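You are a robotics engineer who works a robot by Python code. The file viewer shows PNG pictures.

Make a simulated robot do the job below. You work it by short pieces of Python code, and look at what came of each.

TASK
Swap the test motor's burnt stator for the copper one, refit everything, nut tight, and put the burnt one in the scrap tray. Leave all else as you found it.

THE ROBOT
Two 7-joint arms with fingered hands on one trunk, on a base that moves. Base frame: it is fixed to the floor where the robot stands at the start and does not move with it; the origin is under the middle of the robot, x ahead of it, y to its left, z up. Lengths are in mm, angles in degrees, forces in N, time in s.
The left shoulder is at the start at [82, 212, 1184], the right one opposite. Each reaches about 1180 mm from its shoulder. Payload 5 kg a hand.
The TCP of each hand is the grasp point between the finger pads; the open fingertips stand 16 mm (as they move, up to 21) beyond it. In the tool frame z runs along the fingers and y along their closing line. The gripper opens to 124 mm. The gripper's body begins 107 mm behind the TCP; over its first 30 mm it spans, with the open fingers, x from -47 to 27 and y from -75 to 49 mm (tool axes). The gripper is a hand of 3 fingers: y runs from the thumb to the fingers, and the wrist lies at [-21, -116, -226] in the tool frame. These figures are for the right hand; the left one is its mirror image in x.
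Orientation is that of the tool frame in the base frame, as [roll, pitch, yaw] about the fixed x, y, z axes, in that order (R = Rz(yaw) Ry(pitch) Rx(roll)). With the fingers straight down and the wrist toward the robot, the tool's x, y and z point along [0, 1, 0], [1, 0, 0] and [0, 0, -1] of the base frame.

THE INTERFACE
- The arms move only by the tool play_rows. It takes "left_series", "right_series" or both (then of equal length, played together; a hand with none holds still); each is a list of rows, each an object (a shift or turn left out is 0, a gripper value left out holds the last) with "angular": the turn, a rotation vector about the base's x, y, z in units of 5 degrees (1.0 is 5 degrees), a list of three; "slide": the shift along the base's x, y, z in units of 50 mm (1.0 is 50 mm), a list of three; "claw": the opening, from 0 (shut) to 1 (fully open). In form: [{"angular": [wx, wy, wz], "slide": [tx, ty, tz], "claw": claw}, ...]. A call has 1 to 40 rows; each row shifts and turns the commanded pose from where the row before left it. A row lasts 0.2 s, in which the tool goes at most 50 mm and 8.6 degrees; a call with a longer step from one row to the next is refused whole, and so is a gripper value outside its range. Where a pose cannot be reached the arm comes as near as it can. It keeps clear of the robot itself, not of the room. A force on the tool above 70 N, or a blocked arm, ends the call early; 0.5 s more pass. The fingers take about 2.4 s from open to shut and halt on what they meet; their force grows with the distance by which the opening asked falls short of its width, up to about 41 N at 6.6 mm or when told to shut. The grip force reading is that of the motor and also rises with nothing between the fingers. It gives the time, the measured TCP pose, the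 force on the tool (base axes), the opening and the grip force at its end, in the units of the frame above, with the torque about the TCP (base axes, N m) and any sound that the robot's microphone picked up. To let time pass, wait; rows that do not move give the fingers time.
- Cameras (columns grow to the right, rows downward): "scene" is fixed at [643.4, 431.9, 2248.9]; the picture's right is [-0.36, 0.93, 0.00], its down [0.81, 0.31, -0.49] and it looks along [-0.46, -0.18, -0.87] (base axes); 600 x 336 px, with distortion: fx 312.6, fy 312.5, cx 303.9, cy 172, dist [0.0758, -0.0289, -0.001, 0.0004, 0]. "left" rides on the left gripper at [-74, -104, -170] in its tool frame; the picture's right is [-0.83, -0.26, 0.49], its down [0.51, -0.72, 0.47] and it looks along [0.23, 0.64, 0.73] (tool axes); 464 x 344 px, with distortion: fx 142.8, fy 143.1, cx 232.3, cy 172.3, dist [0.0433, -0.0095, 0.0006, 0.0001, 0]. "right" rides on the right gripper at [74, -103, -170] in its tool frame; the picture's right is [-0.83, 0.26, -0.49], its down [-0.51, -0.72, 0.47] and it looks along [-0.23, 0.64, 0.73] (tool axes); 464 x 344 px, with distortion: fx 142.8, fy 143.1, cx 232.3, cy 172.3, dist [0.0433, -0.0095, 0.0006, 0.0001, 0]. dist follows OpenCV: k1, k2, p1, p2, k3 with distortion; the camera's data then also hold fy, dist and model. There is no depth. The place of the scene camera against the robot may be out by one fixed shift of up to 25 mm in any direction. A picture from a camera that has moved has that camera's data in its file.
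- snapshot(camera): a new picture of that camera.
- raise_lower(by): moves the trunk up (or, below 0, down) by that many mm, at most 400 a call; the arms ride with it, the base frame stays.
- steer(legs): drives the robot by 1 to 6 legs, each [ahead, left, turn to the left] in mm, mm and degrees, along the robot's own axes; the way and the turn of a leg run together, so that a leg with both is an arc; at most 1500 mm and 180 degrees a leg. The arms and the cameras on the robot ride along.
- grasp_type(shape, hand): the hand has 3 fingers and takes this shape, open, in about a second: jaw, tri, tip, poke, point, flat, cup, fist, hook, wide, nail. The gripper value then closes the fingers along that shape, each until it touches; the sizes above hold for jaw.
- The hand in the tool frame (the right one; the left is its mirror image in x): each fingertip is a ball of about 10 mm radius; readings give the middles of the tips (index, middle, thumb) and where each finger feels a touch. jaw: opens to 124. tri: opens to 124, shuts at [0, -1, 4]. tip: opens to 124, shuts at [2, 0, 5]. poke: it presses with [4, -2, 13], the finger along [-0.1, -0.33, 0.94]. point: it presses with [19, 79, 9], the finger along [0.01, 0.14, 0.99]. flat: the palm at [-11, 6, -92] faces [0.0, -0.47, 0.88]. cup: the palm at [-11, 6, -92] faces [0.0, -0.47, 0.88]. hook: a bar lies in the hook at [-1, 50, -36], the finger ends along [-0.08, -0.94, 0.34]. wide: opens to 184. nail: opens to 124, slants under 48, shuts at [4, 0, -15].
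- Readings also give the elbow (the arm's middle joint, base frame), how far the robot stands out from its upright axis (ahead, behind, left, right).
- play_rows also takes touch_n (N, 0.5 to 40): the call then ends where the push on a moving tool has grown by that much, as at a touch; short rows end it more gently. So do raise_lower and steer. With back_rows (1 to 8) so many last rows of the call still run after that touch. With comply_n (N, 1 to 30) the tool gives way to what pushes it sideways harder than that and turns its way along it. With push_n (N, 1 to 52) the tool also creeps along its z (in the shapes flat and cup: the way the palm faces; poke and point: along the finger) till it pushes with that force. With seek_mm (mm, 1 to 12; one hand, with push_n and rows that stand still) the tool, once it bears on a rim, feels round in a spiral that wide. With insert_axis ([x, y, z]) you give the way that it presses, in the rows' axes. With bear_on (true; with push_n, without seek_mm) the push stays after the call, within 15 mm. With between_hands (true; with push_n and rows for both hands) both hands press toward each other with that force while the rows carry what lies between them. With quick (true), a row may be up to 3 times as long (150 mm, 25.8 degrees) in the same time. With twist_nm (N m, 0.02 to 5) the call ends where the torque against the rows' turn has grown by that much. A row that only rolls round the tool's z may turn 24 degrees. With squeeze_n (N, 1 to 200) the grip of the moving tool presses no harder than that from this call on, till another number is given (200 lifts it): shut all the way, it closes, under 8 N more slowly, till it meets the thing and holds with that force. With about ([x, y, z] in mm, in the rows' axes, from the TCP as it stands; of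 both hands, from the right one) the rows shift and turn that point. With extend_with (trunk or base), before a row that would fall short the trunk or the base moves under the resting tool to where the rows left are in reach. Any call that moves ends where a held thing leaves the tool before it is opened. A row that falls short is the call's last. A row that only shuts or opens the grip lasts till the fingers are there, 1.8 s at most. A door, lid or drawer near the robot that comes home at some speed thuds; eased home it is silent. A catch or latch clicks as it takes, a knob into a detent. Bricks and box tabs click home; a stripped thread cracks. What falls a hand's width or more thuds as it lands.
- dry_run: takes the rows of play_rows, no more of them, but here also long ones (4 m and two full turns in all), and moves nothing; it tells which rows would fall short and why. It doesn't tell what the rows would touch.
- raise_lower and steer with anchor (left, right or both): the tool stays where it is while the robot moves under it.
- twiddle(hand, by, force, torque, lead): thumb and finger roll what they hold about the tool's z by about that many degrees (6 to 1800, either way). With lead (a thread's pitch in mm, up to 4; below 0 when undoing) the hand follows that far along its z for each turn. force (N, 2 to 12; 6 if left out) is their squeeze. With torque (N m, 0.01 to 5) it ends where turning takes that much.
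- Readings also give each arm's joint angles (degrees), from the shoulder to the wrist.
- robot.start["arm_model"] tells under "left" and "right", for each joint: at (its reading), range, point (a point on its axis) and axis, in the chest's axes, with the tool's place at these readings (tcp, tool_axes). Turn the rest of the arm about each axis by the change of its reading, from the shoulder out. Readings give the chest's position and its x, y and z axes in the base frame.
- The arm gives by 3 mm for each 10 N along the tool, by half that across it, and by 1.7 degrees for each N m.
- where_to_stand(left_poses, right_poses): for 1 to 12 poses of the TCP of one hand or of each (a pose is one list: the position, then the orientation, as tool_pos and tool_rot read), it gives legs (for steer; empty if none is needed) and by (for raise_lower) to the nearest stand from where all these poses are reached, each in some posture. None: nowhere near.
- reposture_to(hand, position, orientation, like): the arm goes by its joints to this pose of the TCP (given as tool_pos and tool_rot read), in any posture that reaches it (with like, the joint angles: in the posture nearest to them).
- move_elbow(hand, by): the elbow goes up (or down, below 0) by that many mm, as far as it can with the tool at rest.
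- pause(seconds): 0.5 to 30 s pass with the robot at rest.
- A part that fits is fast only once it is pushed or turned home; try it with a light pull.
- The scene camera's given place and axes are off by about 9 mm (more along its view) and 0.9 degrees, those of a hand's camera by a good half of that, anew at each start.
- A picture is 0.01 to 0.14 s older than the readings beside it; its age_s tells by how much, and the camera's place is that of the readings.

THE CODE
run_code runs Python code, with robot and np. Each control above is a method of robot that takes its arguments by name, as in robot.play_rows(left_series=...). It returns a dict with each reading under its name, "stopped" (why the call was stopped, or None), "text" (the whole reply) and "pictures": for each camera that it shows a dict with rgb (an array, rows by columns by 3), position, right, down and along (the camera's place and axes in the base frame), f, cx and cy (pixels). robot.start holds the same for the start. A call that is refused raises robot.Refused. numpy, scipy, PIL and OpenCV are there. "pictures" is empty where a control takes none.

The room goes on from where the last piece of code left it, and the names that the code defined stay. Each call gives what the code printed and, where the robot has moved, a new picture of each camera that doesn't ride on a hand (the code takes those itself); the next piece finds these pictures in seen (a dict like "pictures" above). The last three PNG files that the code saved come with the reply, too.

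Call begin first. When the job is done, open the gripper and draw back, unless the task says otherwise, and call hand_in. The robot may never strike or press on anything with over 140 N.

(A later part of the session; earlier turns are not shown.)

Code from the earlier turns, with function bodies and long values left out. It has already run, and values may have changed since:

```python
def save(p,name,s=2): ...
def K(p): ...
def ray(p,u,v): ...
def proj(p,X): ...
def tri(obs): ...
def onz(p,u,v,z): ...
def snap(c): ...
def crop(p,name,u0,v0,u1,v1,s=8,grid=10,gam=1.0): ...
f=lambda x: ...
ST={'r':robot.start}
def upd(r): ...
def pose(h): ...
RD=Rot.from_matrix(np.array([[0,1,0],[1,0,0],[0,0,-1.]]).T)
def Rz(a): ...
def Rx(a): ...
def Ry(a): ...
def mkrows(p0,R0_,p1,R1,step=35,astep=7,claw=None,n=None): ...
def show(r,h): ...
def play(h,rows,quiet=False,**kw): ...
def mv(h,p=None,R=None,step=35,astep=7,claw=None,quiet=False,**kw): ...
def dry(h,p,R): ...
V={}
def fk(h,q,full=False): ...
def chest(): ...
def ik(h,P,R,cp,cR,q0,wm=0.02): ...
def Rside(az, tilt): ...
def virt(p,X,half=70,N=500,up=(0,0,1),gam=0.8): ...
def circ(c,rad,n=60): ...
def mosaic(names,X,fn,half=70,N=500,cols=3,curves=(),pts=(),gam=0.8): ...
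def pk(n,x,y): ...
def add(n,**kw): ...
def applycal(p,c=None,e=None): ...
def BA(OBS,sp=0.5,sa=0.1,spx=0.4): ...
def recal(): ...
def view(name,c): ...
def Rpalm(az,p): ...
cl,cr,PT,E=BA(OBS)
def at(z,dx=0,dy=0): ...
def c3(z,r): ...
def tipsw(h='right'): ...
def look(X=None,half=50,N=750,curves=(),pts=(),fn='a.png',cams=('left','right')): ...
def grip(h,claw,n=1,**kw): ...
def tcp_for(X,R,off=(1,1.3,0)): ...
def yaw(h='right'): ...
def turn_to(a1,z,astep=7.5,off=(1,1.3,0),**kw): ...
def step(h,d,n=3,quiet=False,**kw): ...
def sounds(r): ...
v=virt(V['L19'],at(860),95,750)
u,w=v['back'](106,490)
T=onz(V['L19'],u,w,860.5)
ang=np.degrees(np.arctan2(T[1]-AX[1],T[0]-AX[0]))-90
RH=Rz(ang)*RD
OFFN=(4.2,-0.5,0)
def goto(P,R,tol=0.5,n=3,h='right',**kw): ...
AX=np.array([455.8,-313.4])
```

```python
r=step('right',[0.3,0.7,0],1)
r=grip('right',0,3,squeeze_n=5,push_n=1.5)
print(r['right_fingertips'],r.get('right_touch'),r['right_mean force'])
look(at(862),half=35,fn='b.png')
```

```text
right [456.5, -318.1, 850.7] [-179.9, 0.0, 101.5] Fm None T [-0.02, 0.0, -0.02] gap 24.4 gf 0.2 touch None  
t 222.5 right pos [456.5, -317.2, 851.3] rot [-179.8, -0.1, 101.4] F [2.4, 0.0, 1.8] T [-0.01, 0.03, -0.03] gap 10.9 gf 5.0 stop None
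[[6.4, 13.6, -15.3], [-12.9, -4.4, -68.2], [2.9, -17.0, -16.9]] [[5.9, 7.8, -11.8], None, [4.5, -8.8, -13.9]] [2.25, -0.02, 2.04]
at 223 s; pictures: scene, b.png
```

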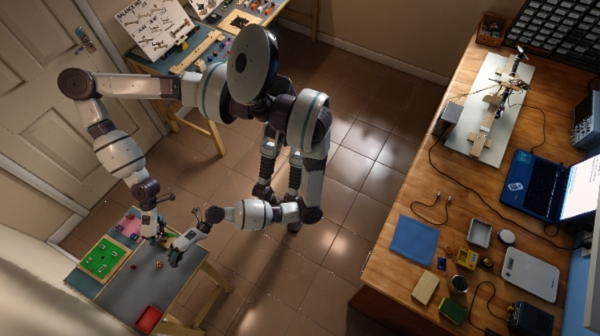

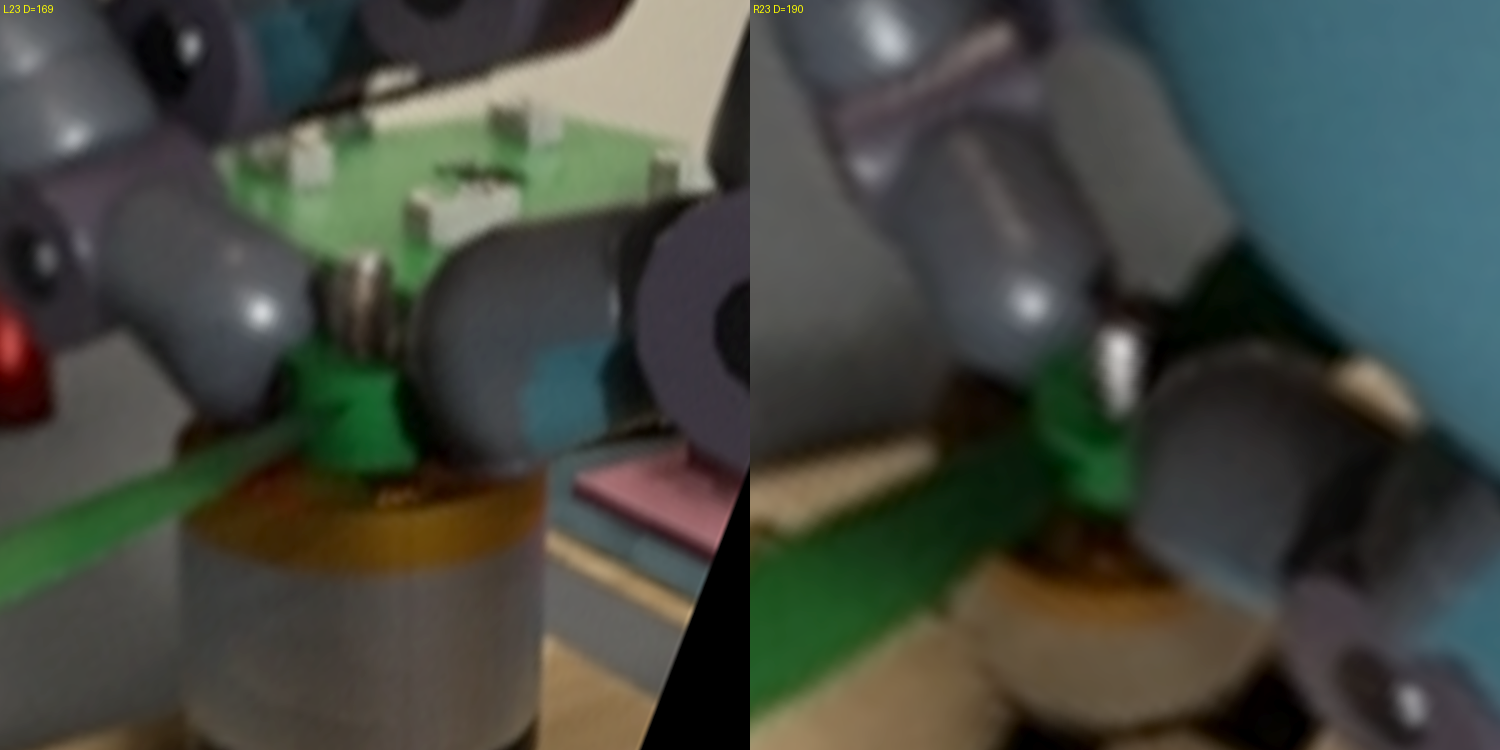

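```python
PROP0=pose('right')
r=step('right',[0.4,0,2],3)
for i in range(3):
    r=step('right',[0,0,2.5],3)
    if r['stopped'] or np.linalg.norm(r['right_mean force'])>5:break
look(at(865),half=35,fn='b.png')
```

```text
right [457.3, -316.3, 852.2] [-179.8, 0.0, 101.4] Fm [1.23, 0.07, 0.08] T [-0.03, 0.03, 0.0] gap 10.7 gf 5.0 touch [[4.6, 7.4, -11.8], None, [5.1, -8.4, -13.2]]  
right [457.6, -316.4, 855.1] [-179.8, 0.0, 101.4] Fm [2.07, -0.4, 0.53] T [0.0, 0.02, -0.02] gap 9.8 gf 5.1 touch [[5.4, 7.2, -9.0], None, [5.3, -8.1, -9.2]]  
right [457.7, -316.5, 857.8] [-179.8, 0.0, 101.4] Fm [2.5, 0.19, -0.53] T [-0.01, 0.02, -0.06] gap 9.3 gf 4.9 touch [[4.5, 7.8, -7.0], None, [6.6, -9.2, -6.6]]  
right [456.1, -316.6, 860.0] [-179.8, 0.0, 101.4] Fm [1.45, -0.17, -0.46] T [0.02, 0.0, -0.02] gap 9.3 gf 5.0 touch [[4.2, 7.1, -6.8], None, [5.9, -8.9, -7.6]]
at 226 s; pictures: scene, b.png
```

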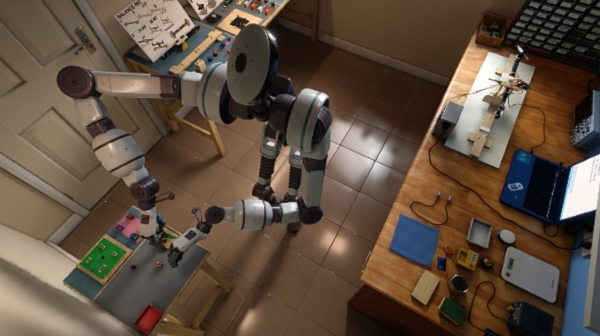

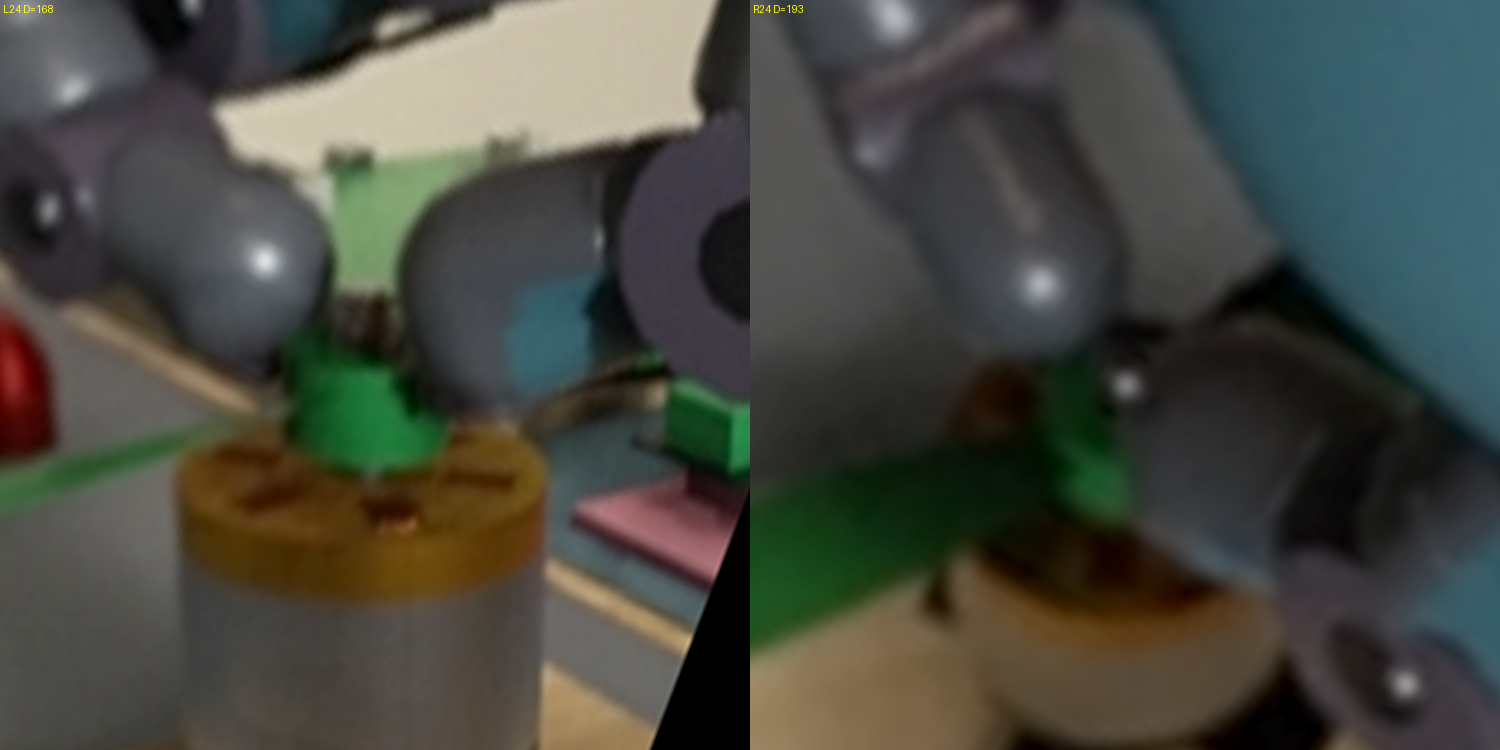

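```python
r=step('right',[0.8,0,2.5],3)
for i in range(3):
    Fm=np.array(r['right_mean force'])
    r=step('right',[0.25*Fm[0],0.25*Fm[1],2.5],3)
    if r['stopped'] or np.linalg.norm(r['right_mean force'])>5:break
look(at(870),half=35,fn='b.png')
```

```text
right [457.8, -317.4, 861.9] [-179.8, 0.0, 101.4] Fm [0.78, 0.33, 0.17] T [-0.04, 0.01, 0.04] gap 9.2 gf 5.1 touch [[3.7, 7.1, -6.7], None, [6.1, -9.5, -7.3]]  
right [457.5, -317.6, 864.6] [-179.8, 0.0, 101.5] Fm [0.46, 0.36, -0.34] T [-0.01, 0.0, 0.02] gap 9.2 gf 5.0 touch [[4.8, 7.1, -7.7], None, [6.2, -9.1, -7.8]]  
right [458.2, -315.7, 866.7] [-179.9, 0.0, 101.5] Fm [-0.49, -0.05, -0.25] T [-0.01, 0.04, 0.01] gap 7.8 gf 2.8 touch [[4.3, 7.1, -7.0], None, [5.3, -8.4, -6.1]]  
right [457.6, -316.6, 869.6] [-179.9, 0.0, 101.5] Fm [-0.17, 0.31, 0.14] T [0.0, 0.0, -0.01] gap 7.8 gf 3.7 touch [[3.5, 7.1, -6.1], None, [5.0, -8.9, -5.9]]
at 230 s; pictures: scene, b.png
```

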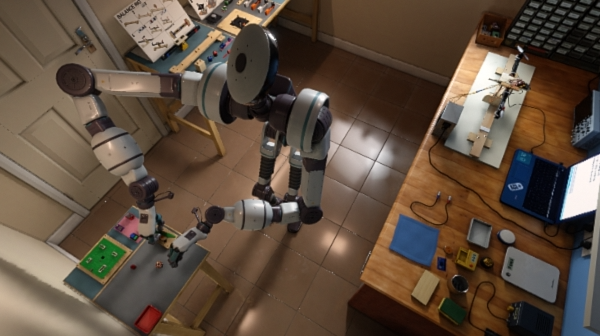

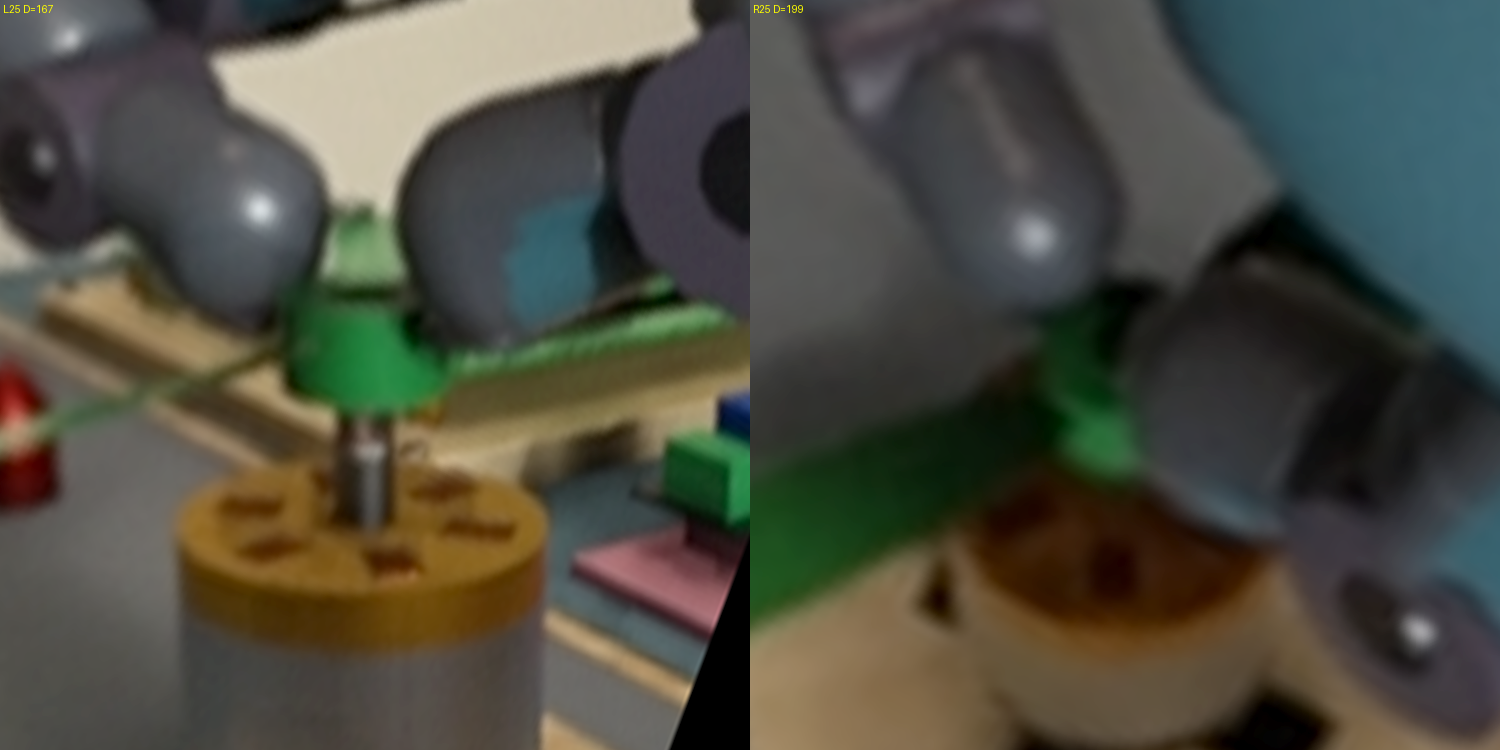

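```python
r=upd(robot.pause(seconds=4));show(r,'right');print(r.get('right_touch'),r['right_fingertips'])
view('Le','left')
r=step('right',[0,0,2.5],3)
r=step('right',[0,0,2],3)
view('Lf','left')
mosaic(['L25','Le','Lf'],at(870),'b.png',half=25,N=600)
```

```text
t 233.9 right pos [457.7, -316.8, 869.5] rot [-179.9, 0.0, 101.5] F [0.9, -0.7, -0.3] T [0.04, -0.01, 0.03] gap 8.0 gf 3.2 stop None
[[3.1, 6.0, -5.4], None, [6.1, -10.2, -5.7]] [[5.4, 12.8, -14.0], [-12.7, -4.7, -65.0], [2.9, -16.9, -16.2]]
right [457.5, -317.4, 872.0] [-179.8, 0.0, 101.5] Fm [0.02, -0.16, 0.15] T [-0.03, -0.03, 0.01] gap 8.1 gf 3.4 touch [[3.4, 6.2, -6.3], None, [5.7, -9.2, -6.4]]  
right [459.2, -316.6, 874.8] [-179.9, 0.0, 101.5] Fm [0.38, -0.21, 0.18] T [0.0, -0.02, -0.01] gap 8.1 gf 3.6 touch [[4.0, 5.9, -5.9], None, [6.5, -10.1, -5.3]]
at 236 s; pictures: scene, b.png
```

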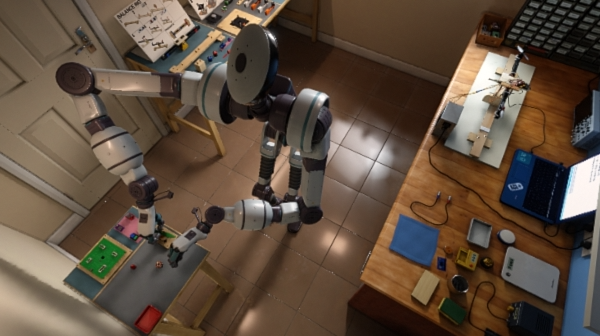

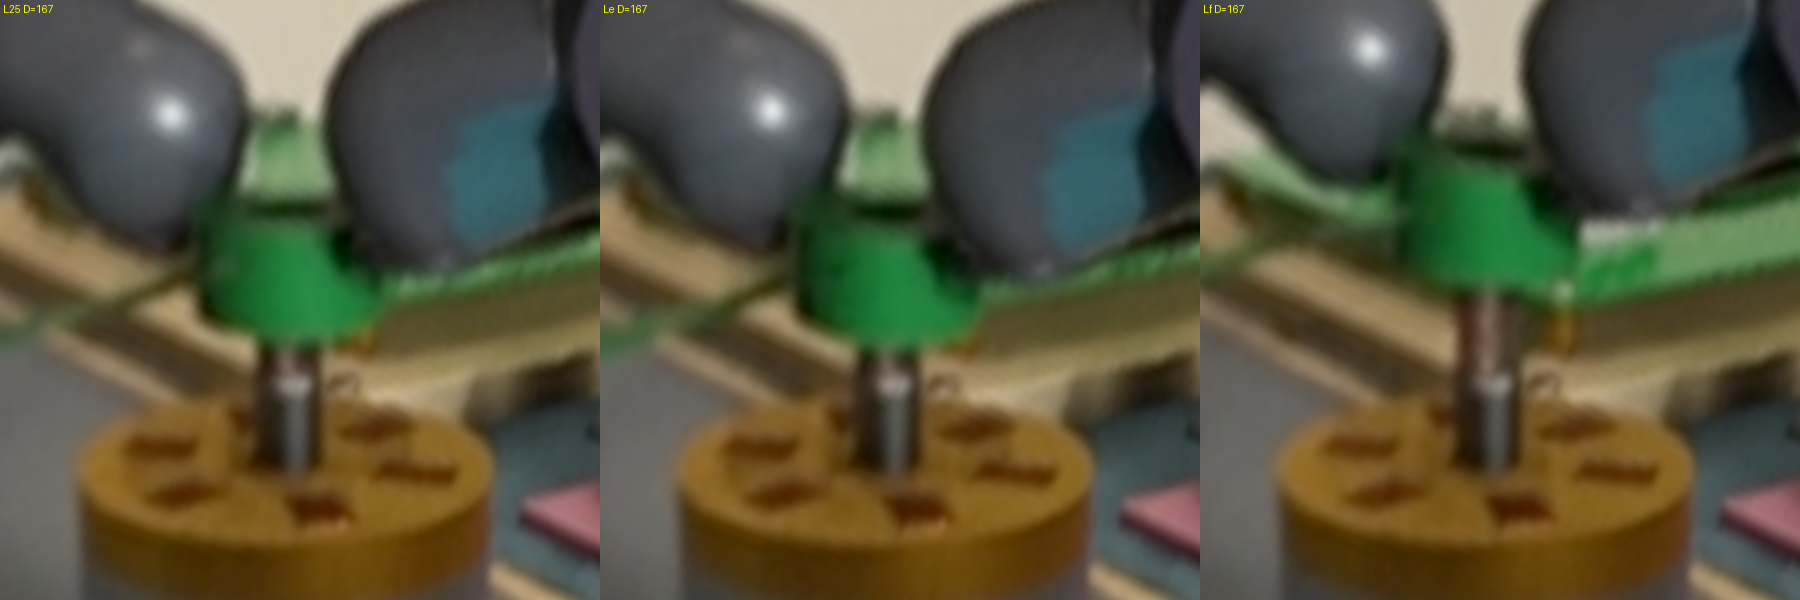

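```python
P,R=pose('right');PP=np.array([680,-318.])
rows=mkrows(P,R,P+[0,0,12],R,n=3)+mkrows(P+[0,0,12],R,[*PP,870],R,n=10)+mkrows(np.array([*PP,870]),R,[*PP,815],R,n=4)
r=play('right',rows);print(r.get('right_touch'))
if not r['stopped']:
    r=mv('right',pose('right')[0]+[0,0,-20],step=2,touch_n=1.8);print(r.get('right_touch'))
look([*PP,810],half=90,fn='b.png')
```

```text
t 239.6 right pos [679.0, -318.6, 814.7] rot [-179.8, 0.0, 101.4] F [-0.8, 0.5, 0.0] T [0.0, 0.05, -0.01] gap 6.0 gf 3.1 stop None
[[4.2, 5.7, -5.3], None, [5.6, -10.1, -6.1]]
t 241.8 right pos [678.6, -318.3, 801.9] rot [-179.9, 0.0, 101.4] F [-0.9, 0.3, 0.8] T [-0.04, 0.01, -0.02] gap 5.9 gf 2.8 stop stopped in row 9 (right hand): the force on the tool changed by as much as was asked; the commanded pose now lies on the row's line, as far along as the tool got
[[4.1, 6.4, -6.3], None, [6.6, -9.0, -6.2]]
at 242 s; pictures: scene, b.png
```

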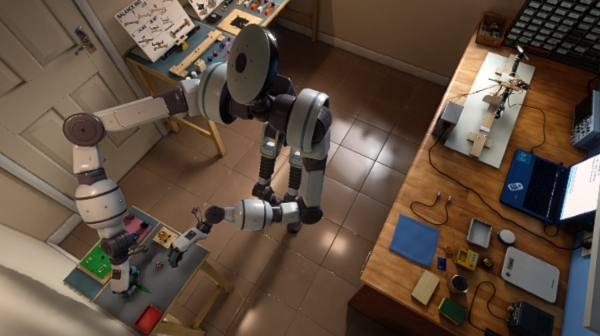

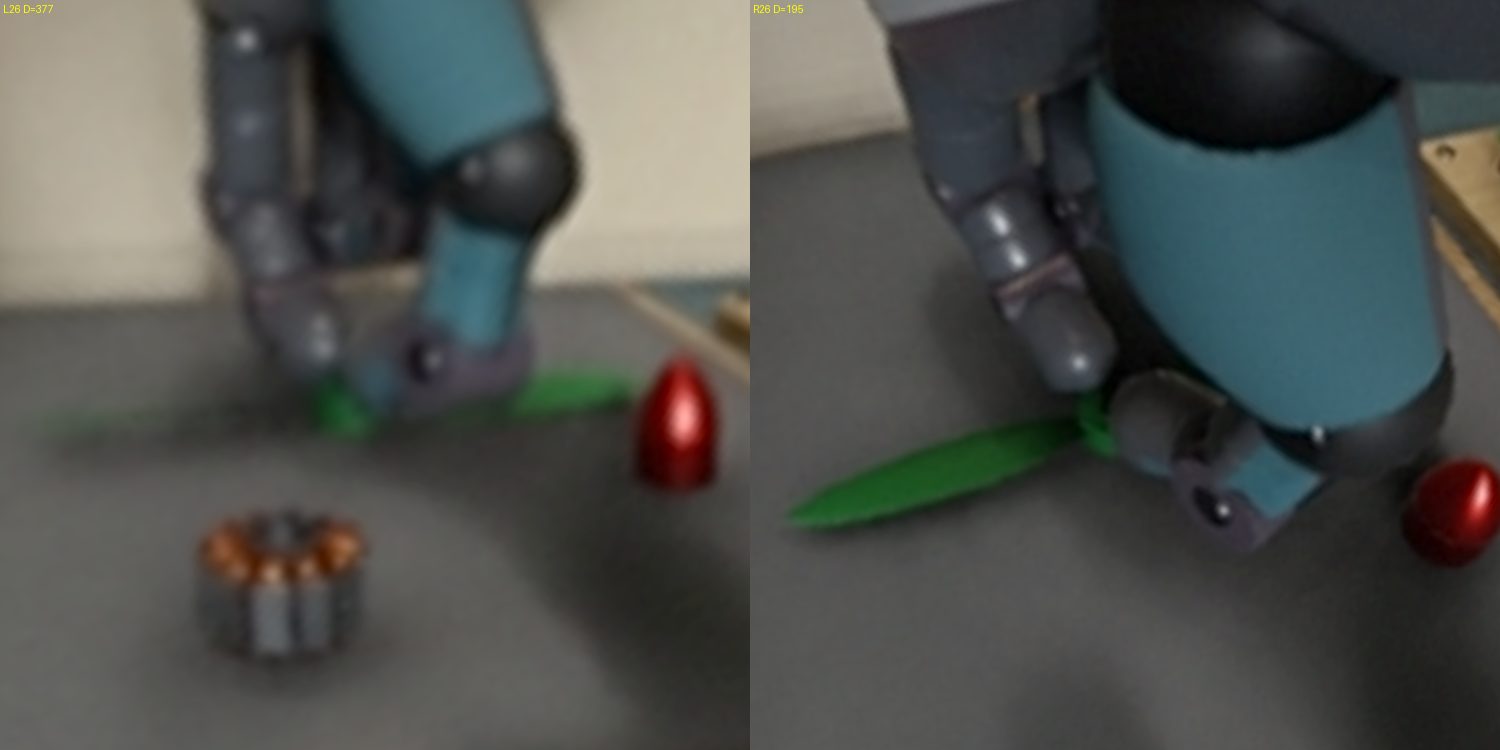

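```python
PROPP=pose('right')
r=play('right',[{'claw':c} for c in [0.1,0.14,0.18,0.22]]+[{}]*2);print(sounds(r))
r=mv('right',pose('right')[0]+[0,0,30],step=6)
r=mv('right',[660,-318,900],step=25)
look([*PP,805],half=90,fn='b.png')
r=upd(robot.grasp_type(shape='tip',hand='right'))
RB=Rz(30)*RD
r=mv('right',tcp_for(at(910),RB),RB,claw=0.42);print(r['right_joint angles'])
goto(tcp_for(at(880),RB),RB)
r=mv('right',tcp_for(at(849),RB),RB,step=5,touch_n=3)
print(tipsw().round(1))
look(at(850),half=45,pts=list(tipsw())+[pose('right')[0]],curves=[c3(855,17.5)])
```

```text
t 244.3 right pos [678.7, -318.4, 801.9] rot [-179.9, 0.0, 101.5] F [-0.5, -0.2, -0.5] T [0.0, -0.02, -0.04] gap 28.3 gf 0.1 stop None

t 245.8 right pos [678.2, -318.9, 831.4] rot [-179.9, -0.1, 101.4] F [0.1, -0.1, -0.4] T [-0.02, -0.03, 0.05] gap 28.3 gf 0.2 stop None
t 247.2 right pos [659.9, -316.8, 899.3] rot [-179.9, 0.0, 101.5] F [0.1, -0.7, -0.7] T [0.0, -0.04, 0.0] gap 28.3 gf 0.1 stop None
t 250.4 right pos [454.5, -315.5, 912.6] rot [180.0, 0.1, 120.0] F [0.3, 0.9, -0.3] T [-0.01, -0.02, 0.02] gap 51.6 gf 0.0 stop None
[-24.3, 118.5, 15.4, 123.3, -131.0, 19.1, -126.9]
t 253.2 right pos [454.8, -314.5, 880.2] rot [-179.9, -0.4, 120.2] F [0.6, 0.0, -0.9] T [0.0, 0.01, 0.02] gap 51.5 gf 0.0 stop None
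t 254.9 right pos [453.9, -314.5, 848.2] rot [179.6, 0.1, 120.1] F [-1.0, -0.4, 0.0] T [0.01, -0.05, -0.02] gap 51.5 gf 0.2 stop None
[[ 484.  -297.5  842.6]
 [ 456.1 -327.8  905.1]
 [ 422.3 -332.7  843.9]]
at 255 s; pictures: scene, b.png, a.png
```

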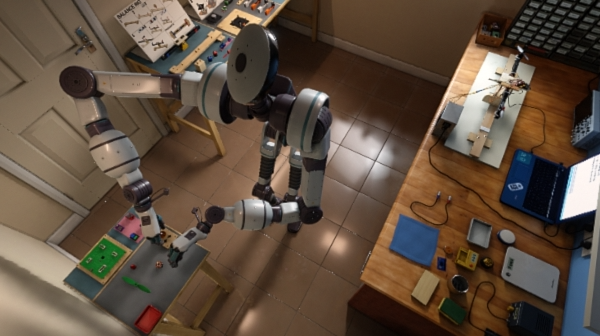

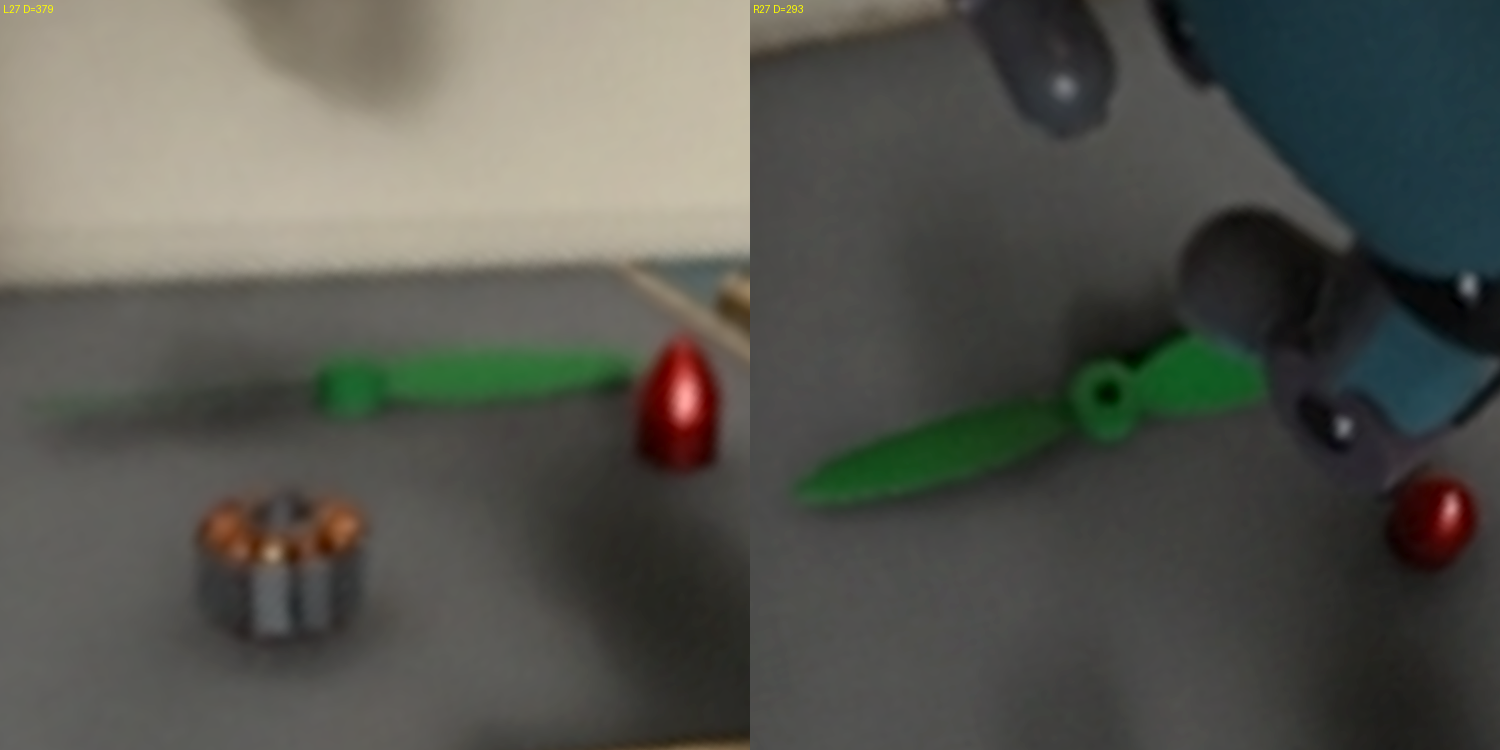

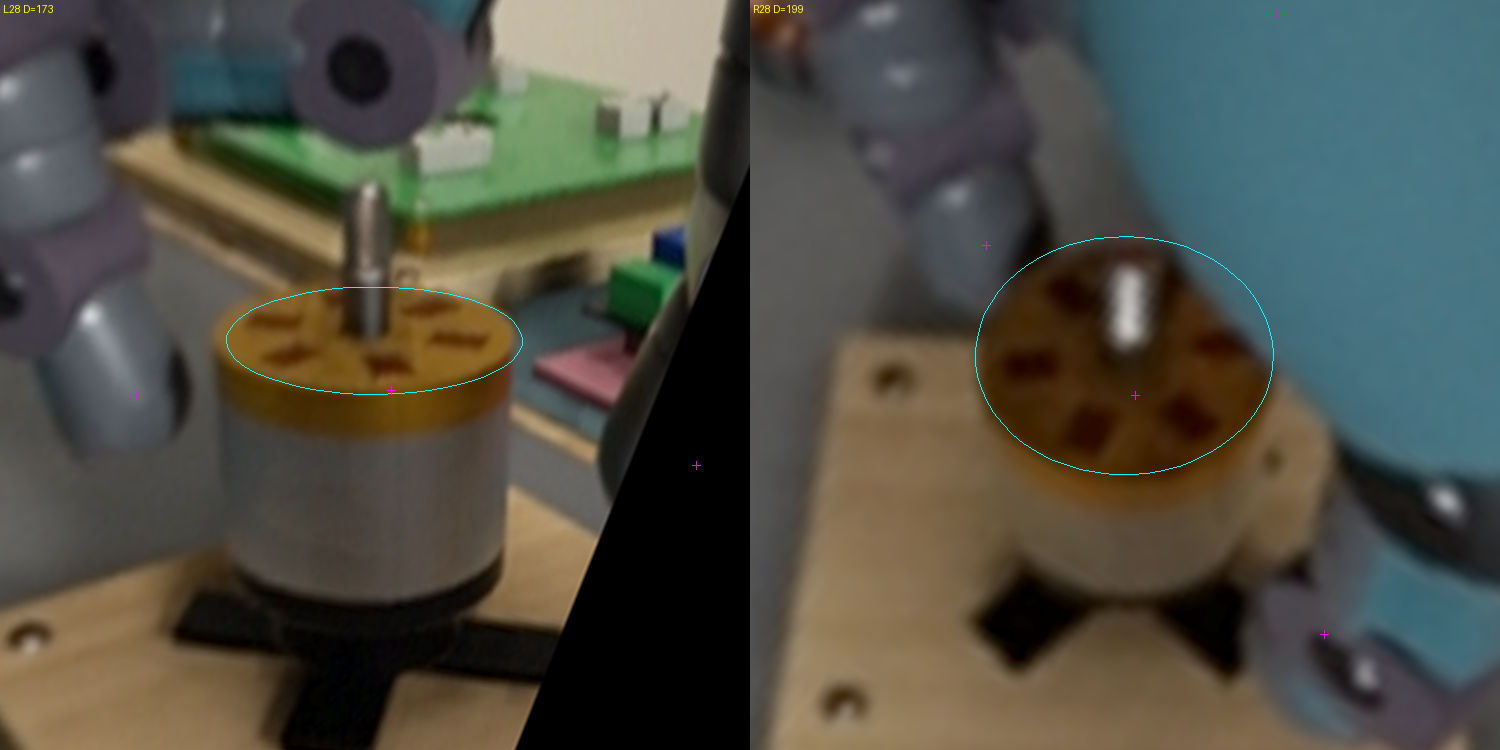

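```python
r=step('right',[1.3,0.8,1],1)
r=grip('right',0,3,squeeze_n=15)
print(r['right_fingertips'],r.get('right_touch'),r['right_mean force'])
look(at(850),half=45,pts=list(tipsw())+[pose('right')[0]])
```

```text
right [457.0, -315.1, 849.3] [179.6, 0.3, 120.1] Fm None T [0.02, 0.01, -0.01] gap 51.5 gf 0.0 touch None  
t 257.5 right pos [457.2, -315.1, 849.2] rot [179.6, 0.3, 120.1] F [0.5, 0.7, -0.1] T [0.02, -0.05, -0.01] gap 28.0 gf 15.2 stop None
[[1.9, 24.3, 4.6], [-13.2, -4.3, -68.1], [-0.6, -26.4, 3.8]] [[2.4, 17.2, 5.0], None, [0.1, -18.4, 3.9]] [0.52, 0.1, 0.17]
at 258 s; pictures: scene, a.png
```

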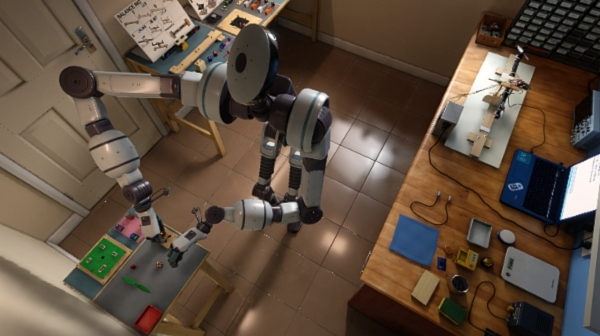

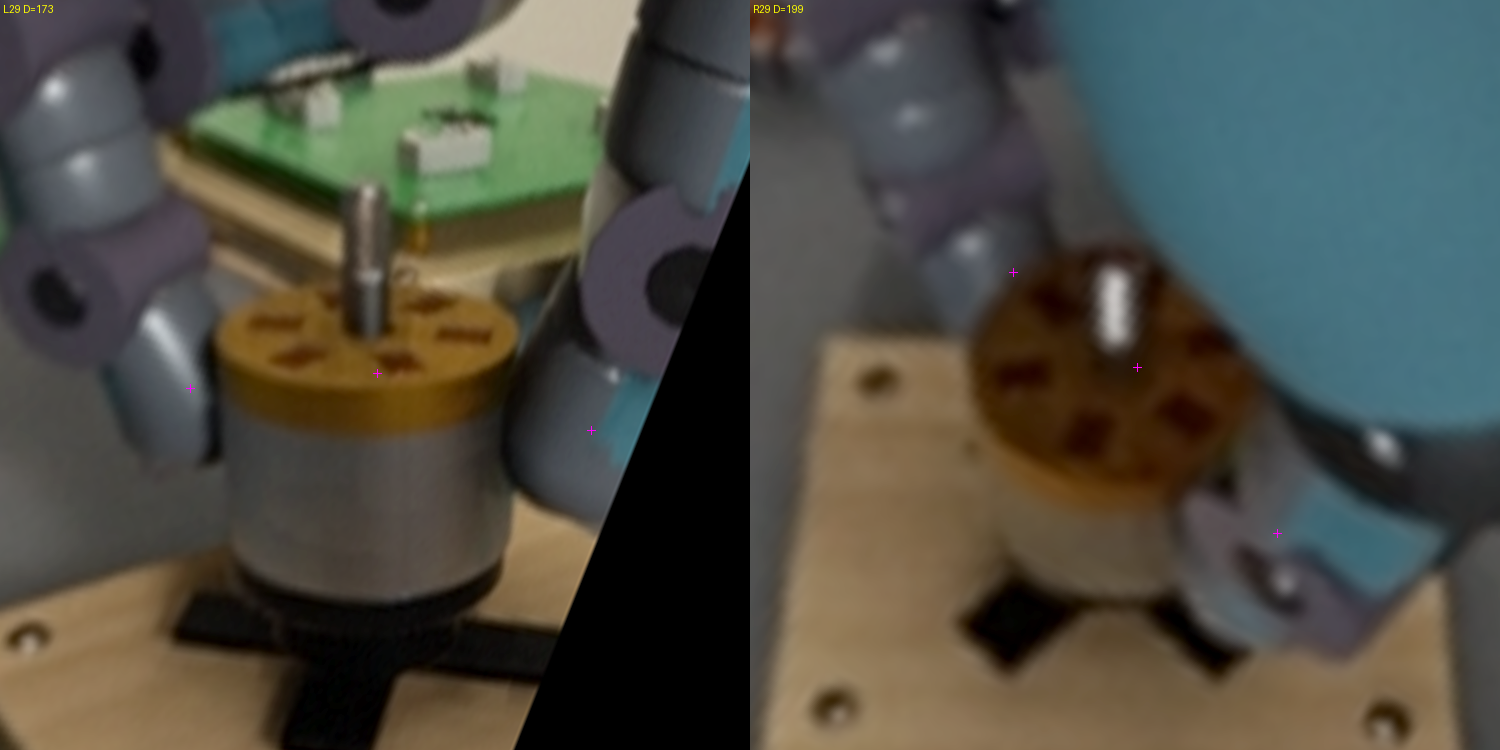

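```python
BELL0=pose('right')
r=grip('right',0,1,squeeze_n=22)
for i in range(7):
    Fm=np.array(r.get('right_mean force',[0,0,0]))
    r=step('right',[0.15*Fm[0],0.15*Fm[1],2.5],3)
    if r['stopped'] or np.linalg.norm(r['right_mean force'])>18:break
look(at(850),half=45)
```

```text
t 258.0 right pos [457.2, -315.3, 849.1] rot [179.6, 0.3, 120.1] F [0.8, 0.9, 0.0] T [0.0, -0.03, 0.0] gap 27.6 gf 21.8 stop None
right [456.7, -313.8, 852.6] [179.6, 0.3, 120.1] Fm [0.18, -0.29, 0.22] T [-0.02, -0.02, 0.0] gap 27.6 gf 21.1 touch [[3.7, 17.8, 5.5], None, [-0.2, -18.2, 3.2]]  
right [456.5, -314.4, 855.3] [179.6, 0.3, 120.1] Fm [-0.04, -0.26, 0.02] T [-0.03, -0.02, 0.01] gap 27.2 gf 22.5 touch [[2.8, 16.2, 4.8], None, [1.4, -18.6, 3.4]]  
right [457.3, -314.9, 855.6] [179.6, 0.3, 120.1] Fm [0.15, -0.07, -0.44] T [0.01, -0.01, -0.02] gap 27.2 gf 22.0 touch [[2.8, 17.4, 4.5], None, [1.0, -17.5, 5.0]]  
right [458.4, -314.8, 858.7] [179.6, 0.3, 120.1] Fm [0.29, 0.11, -0.2] T [0.02, 0.01, 0.02] gap 27.2 gf 22.2 touch [[2.9, 17.0, 4.5], None, [0.5, -18.1, 3.7]]  
right [456.4, -315.0, 861.5] [179.6, 0.3, 120.1] Fm [0.75, -0.9, -0.88] T [-0.01, 0.0, 0.02] gap 27.2 gf 22.0 touch [[3.2, 16.7, 5.5], None, [0.6, -17.5, 4.3]]  
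right [456.8, -315.3, 864.4] [179.6, 0.3, 120.1] Fm [0.2, -0.7, -0.07] T [-0.01, 0.01, 0.04] gap 27.2 gf 22.4 touch [[2.8, 16.2, 4.6], None, [1.1, -17.4, 3.7]]  
right [456.9, -314.8, 865.6] [179.6, 0.3, 120.1] Fm [-0.1, -0.25, -0.12] T [0.02, 0.01, 0.0] gap 27.2 gf 21.8 touch [[3.2, 16.3, 5.3], None, [1.3, -18.5, 4.2]]
at 264 s; pictures: scene, a.png
```

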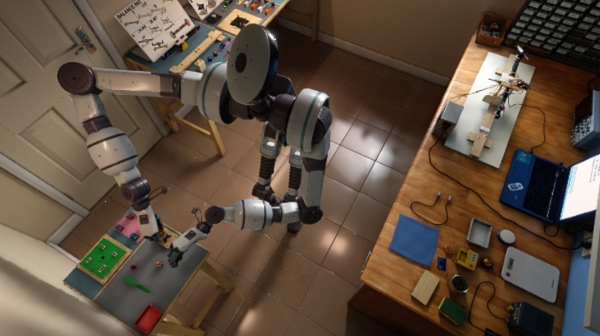

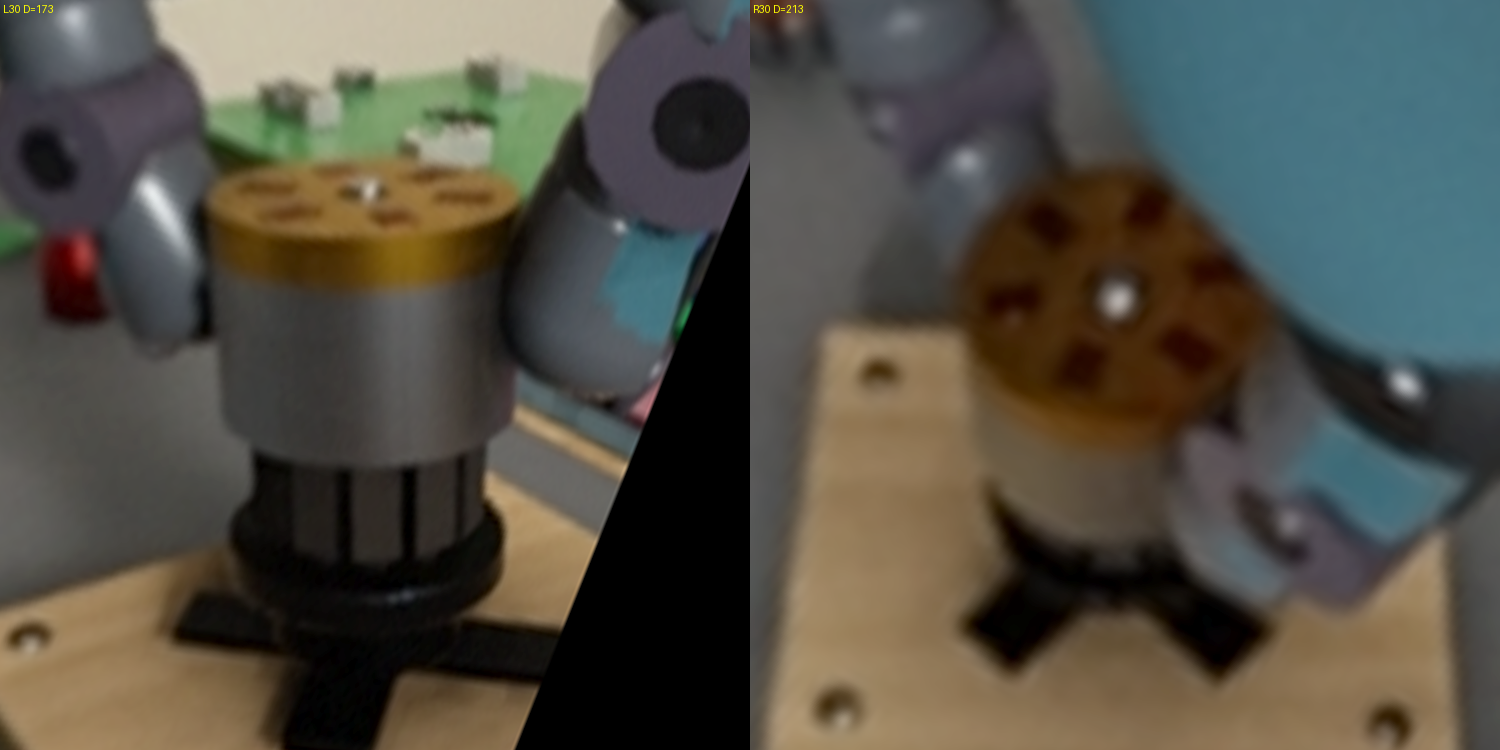

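```python
r=mv('right',pose('right')[0]+[0,0,42],step=4,touch_n=4)
look(at(865),half=55,fn='b.png',pts=[pose('right')[0]])
BP=np.array([552,-347.])
if not r['stopped']:
    r=mv('right',[*BP,905],step=20)
    r=mv('right',[*BP,835],step=15,touch_n=4)
    r=mv('right',[*BP,812],step=2,touch_n=2)
    r=step('right',[0,0,-0.5])
look([*BP,815],half=55)
```

```text
t 267.0 right pos [456.5, -313.6, 907.3] rot [179.6, 0.3, 120.1] F [-0.6, 0.5, -0.4] T [0.01, 0.01, -0.01] gap 27.2 gf 22.2 stop None
t 268.8 right pos [551.4, -348.5, 904.7] rot [179.6, 0.1, 120.1] F [0.7, 0.1, -0.2] T [0.01, -0.03, 0.01] gap 27.9 gf 21.8 stop None
t 272.1 right pos [552.5, -346.2, 836.6] rot [179.6, 0.2, 120.0] F [0.1, -0.5, -0.5] T [-0.03, -0.03, -0.01] gap 28.0 gf 22.1 stop None
t 274.9 right pos [553.0, -347.4, 819.5] rot [179.6, 0.3, 119.9] F [0.5, -0.1, 0.7] T [-0.03, -0.02, 0.01] gap 28.2 gf 22.0 stop stopped in row 11 (right hand): the force on the tool changed by as much as was asked; the commanded pose now lies on the row's line, as far along as the tool got
right [553.0, -347.3, 819.4] [179.6, 0.3, 119.9] Fm [-0.13, -0.41, 0.45] T [0.0, -0.03, -0.07] gap 28.2 gf 21.7 touch [[3.0, 16.3, 4.6], None, [0.6, -18.6, 3.4]]
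at 276 s; pictures: scene, b.png, a.png
```

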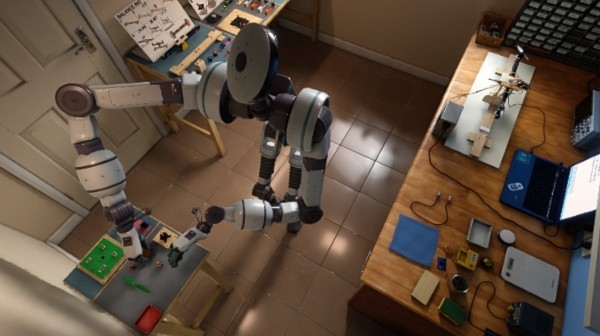

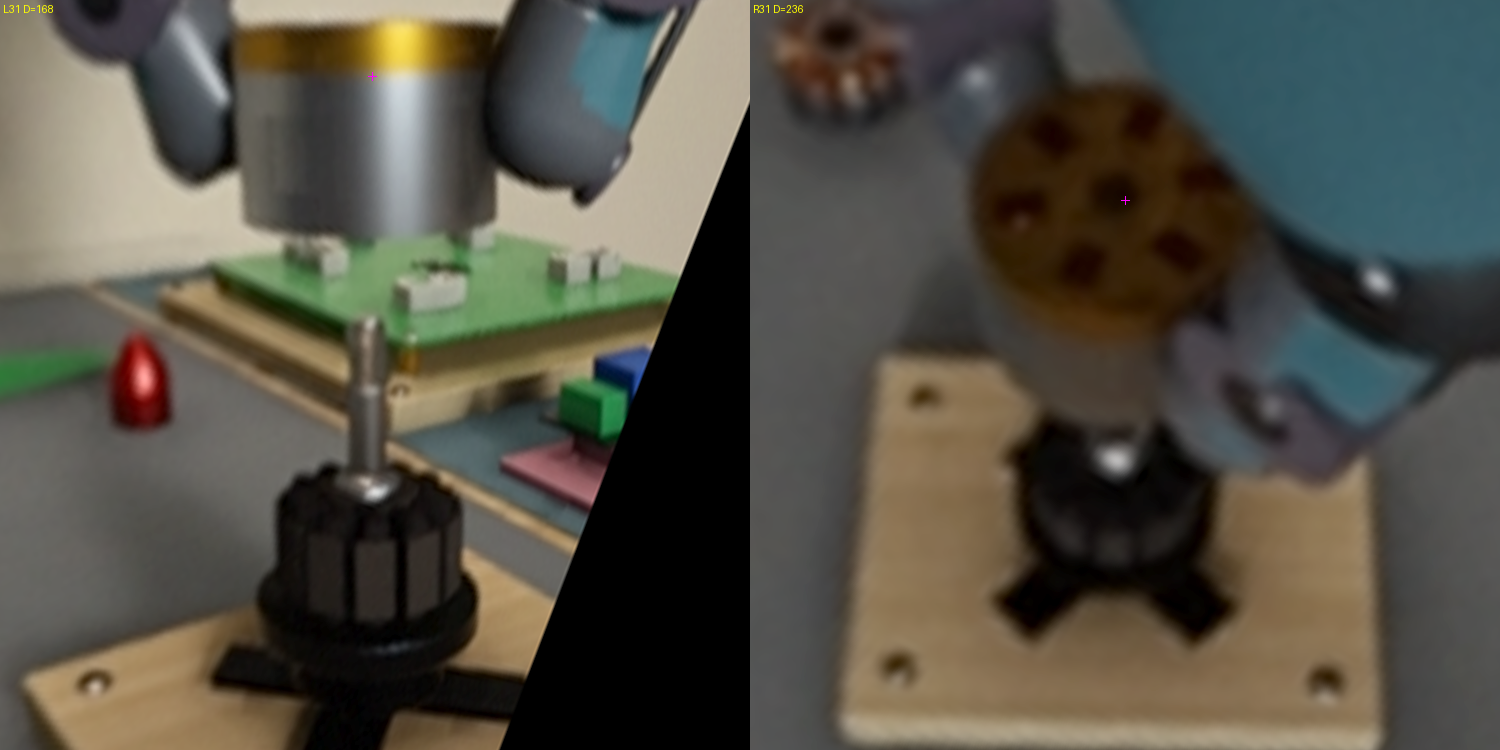

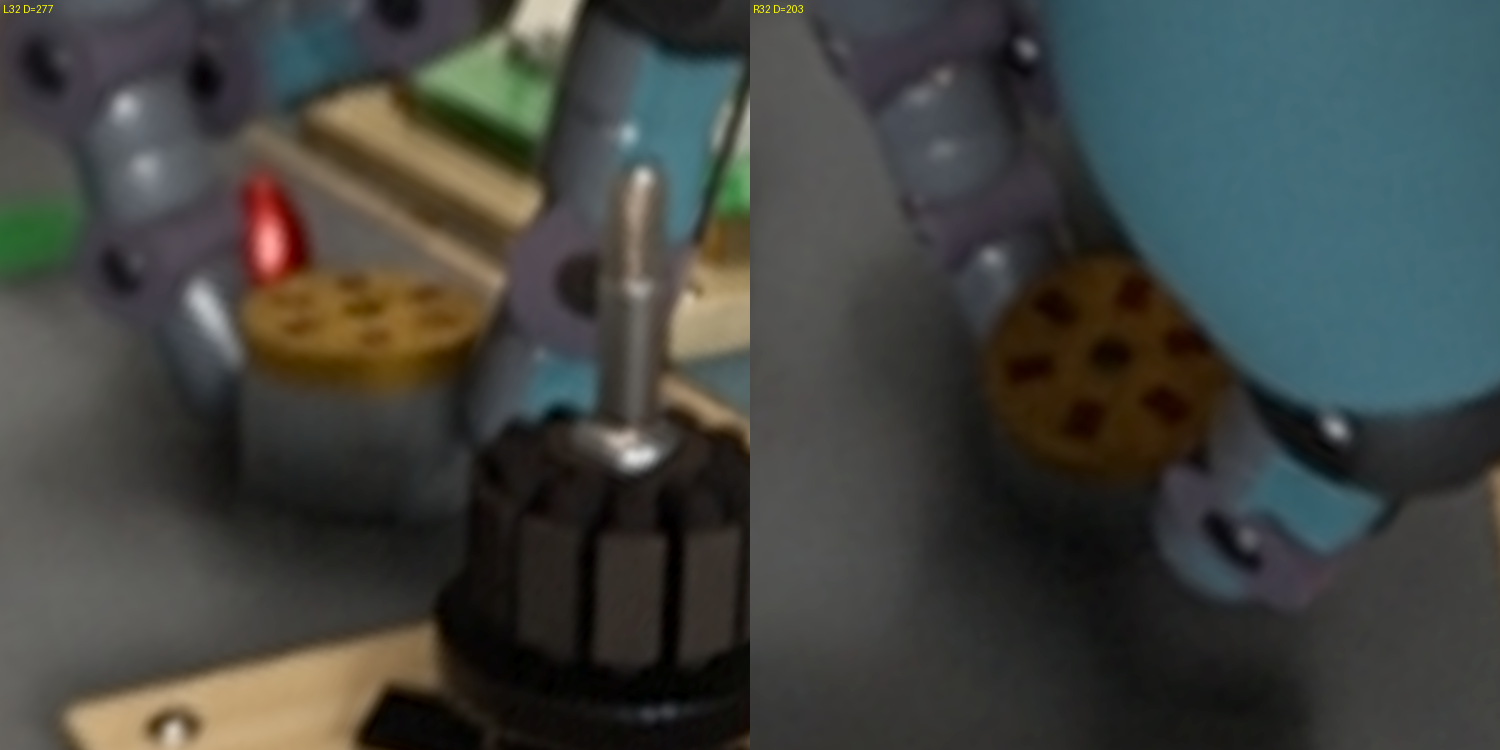

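```python
BELLP=pose('right')
r=play('right',[{'claw':c} for c in [0.27,0.31,0.35,0.39]]+[{}]*2,squeeze_n=12);print(sounds(r))
r=mv('right',pose('right')[0]+[0,0,25],step=6)
r=mv('right',pose('right')[0]*[1,1,0]+[0,0,905],step=20)
look([*BP,815],half=55,fn='b.png')
AX=np.array([456.0,-313.6])
OFFT=(1.3,-0.3,0)
r=mv('right',tcp_for(at(905),RB,OFFT),RB,claw=0.34)
goto(tcp_for(at(875),RB,OFFT),RB,n=2)
r=mv('right',tcp_for(at(845.5),RB,OFFT),RB,step=4,touch_n=2.5)
look(at(850),half=45,pts=[pose('right')[0]],curves=[c3(843,13.7),c3(830,13.7)])
```

```text
t 278.2 right pos [552.7, -347.3, 818.3] rot [179.6, 0.3, 119.9] F [-0.5, -0.3, -0.5] T [0.01, -0.01, 0.02] gap 47.4 gf 0.1 stop None

t 279.7 right pos [552.6, -348.1, 844.1] rot [179.6, 0.3, 119.9] F [-1.0, -0.5, -0.1] T [-0.02, -0.01, -0.02] gap 47.4 gf 0.0 stop None
t 280.9 right pos [551.4, -347.3, 903.9] rot [179.5, 0.2, 120.1] F [0.3, 0.2, 0.7] T [-0.04, -0.01, 0.01] gap 47.4 gf 0.0 stop None
t 282.0 right pos [457.8, -314.7, 904.9] rot [-179.8, 0.2, 120.0] F [0.0, 0.4, 0.3] T [-0.01, 0.01, 0.03] gap 43.2 gf 0.0 stop None
t 283.7 right pos [456.0, -312.3, 874.6] rot [179.6, 0.2, 120.3] F [-0.3, -0.6, 0.1] T [-0.03, 0.01, 0.02] gap 43.2 gf 0.0 stop None
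t 285.7 right pos [458.1, -315.5, 846.9] rot [-179.9, -0.1, 120.0] F [0.0, -0.7, -0.5] T [-0.01, 0.01, 0.02] gap 43.2 gf 0.2 stop None
at 286 s; pictures: scene, b.png, a.png
```

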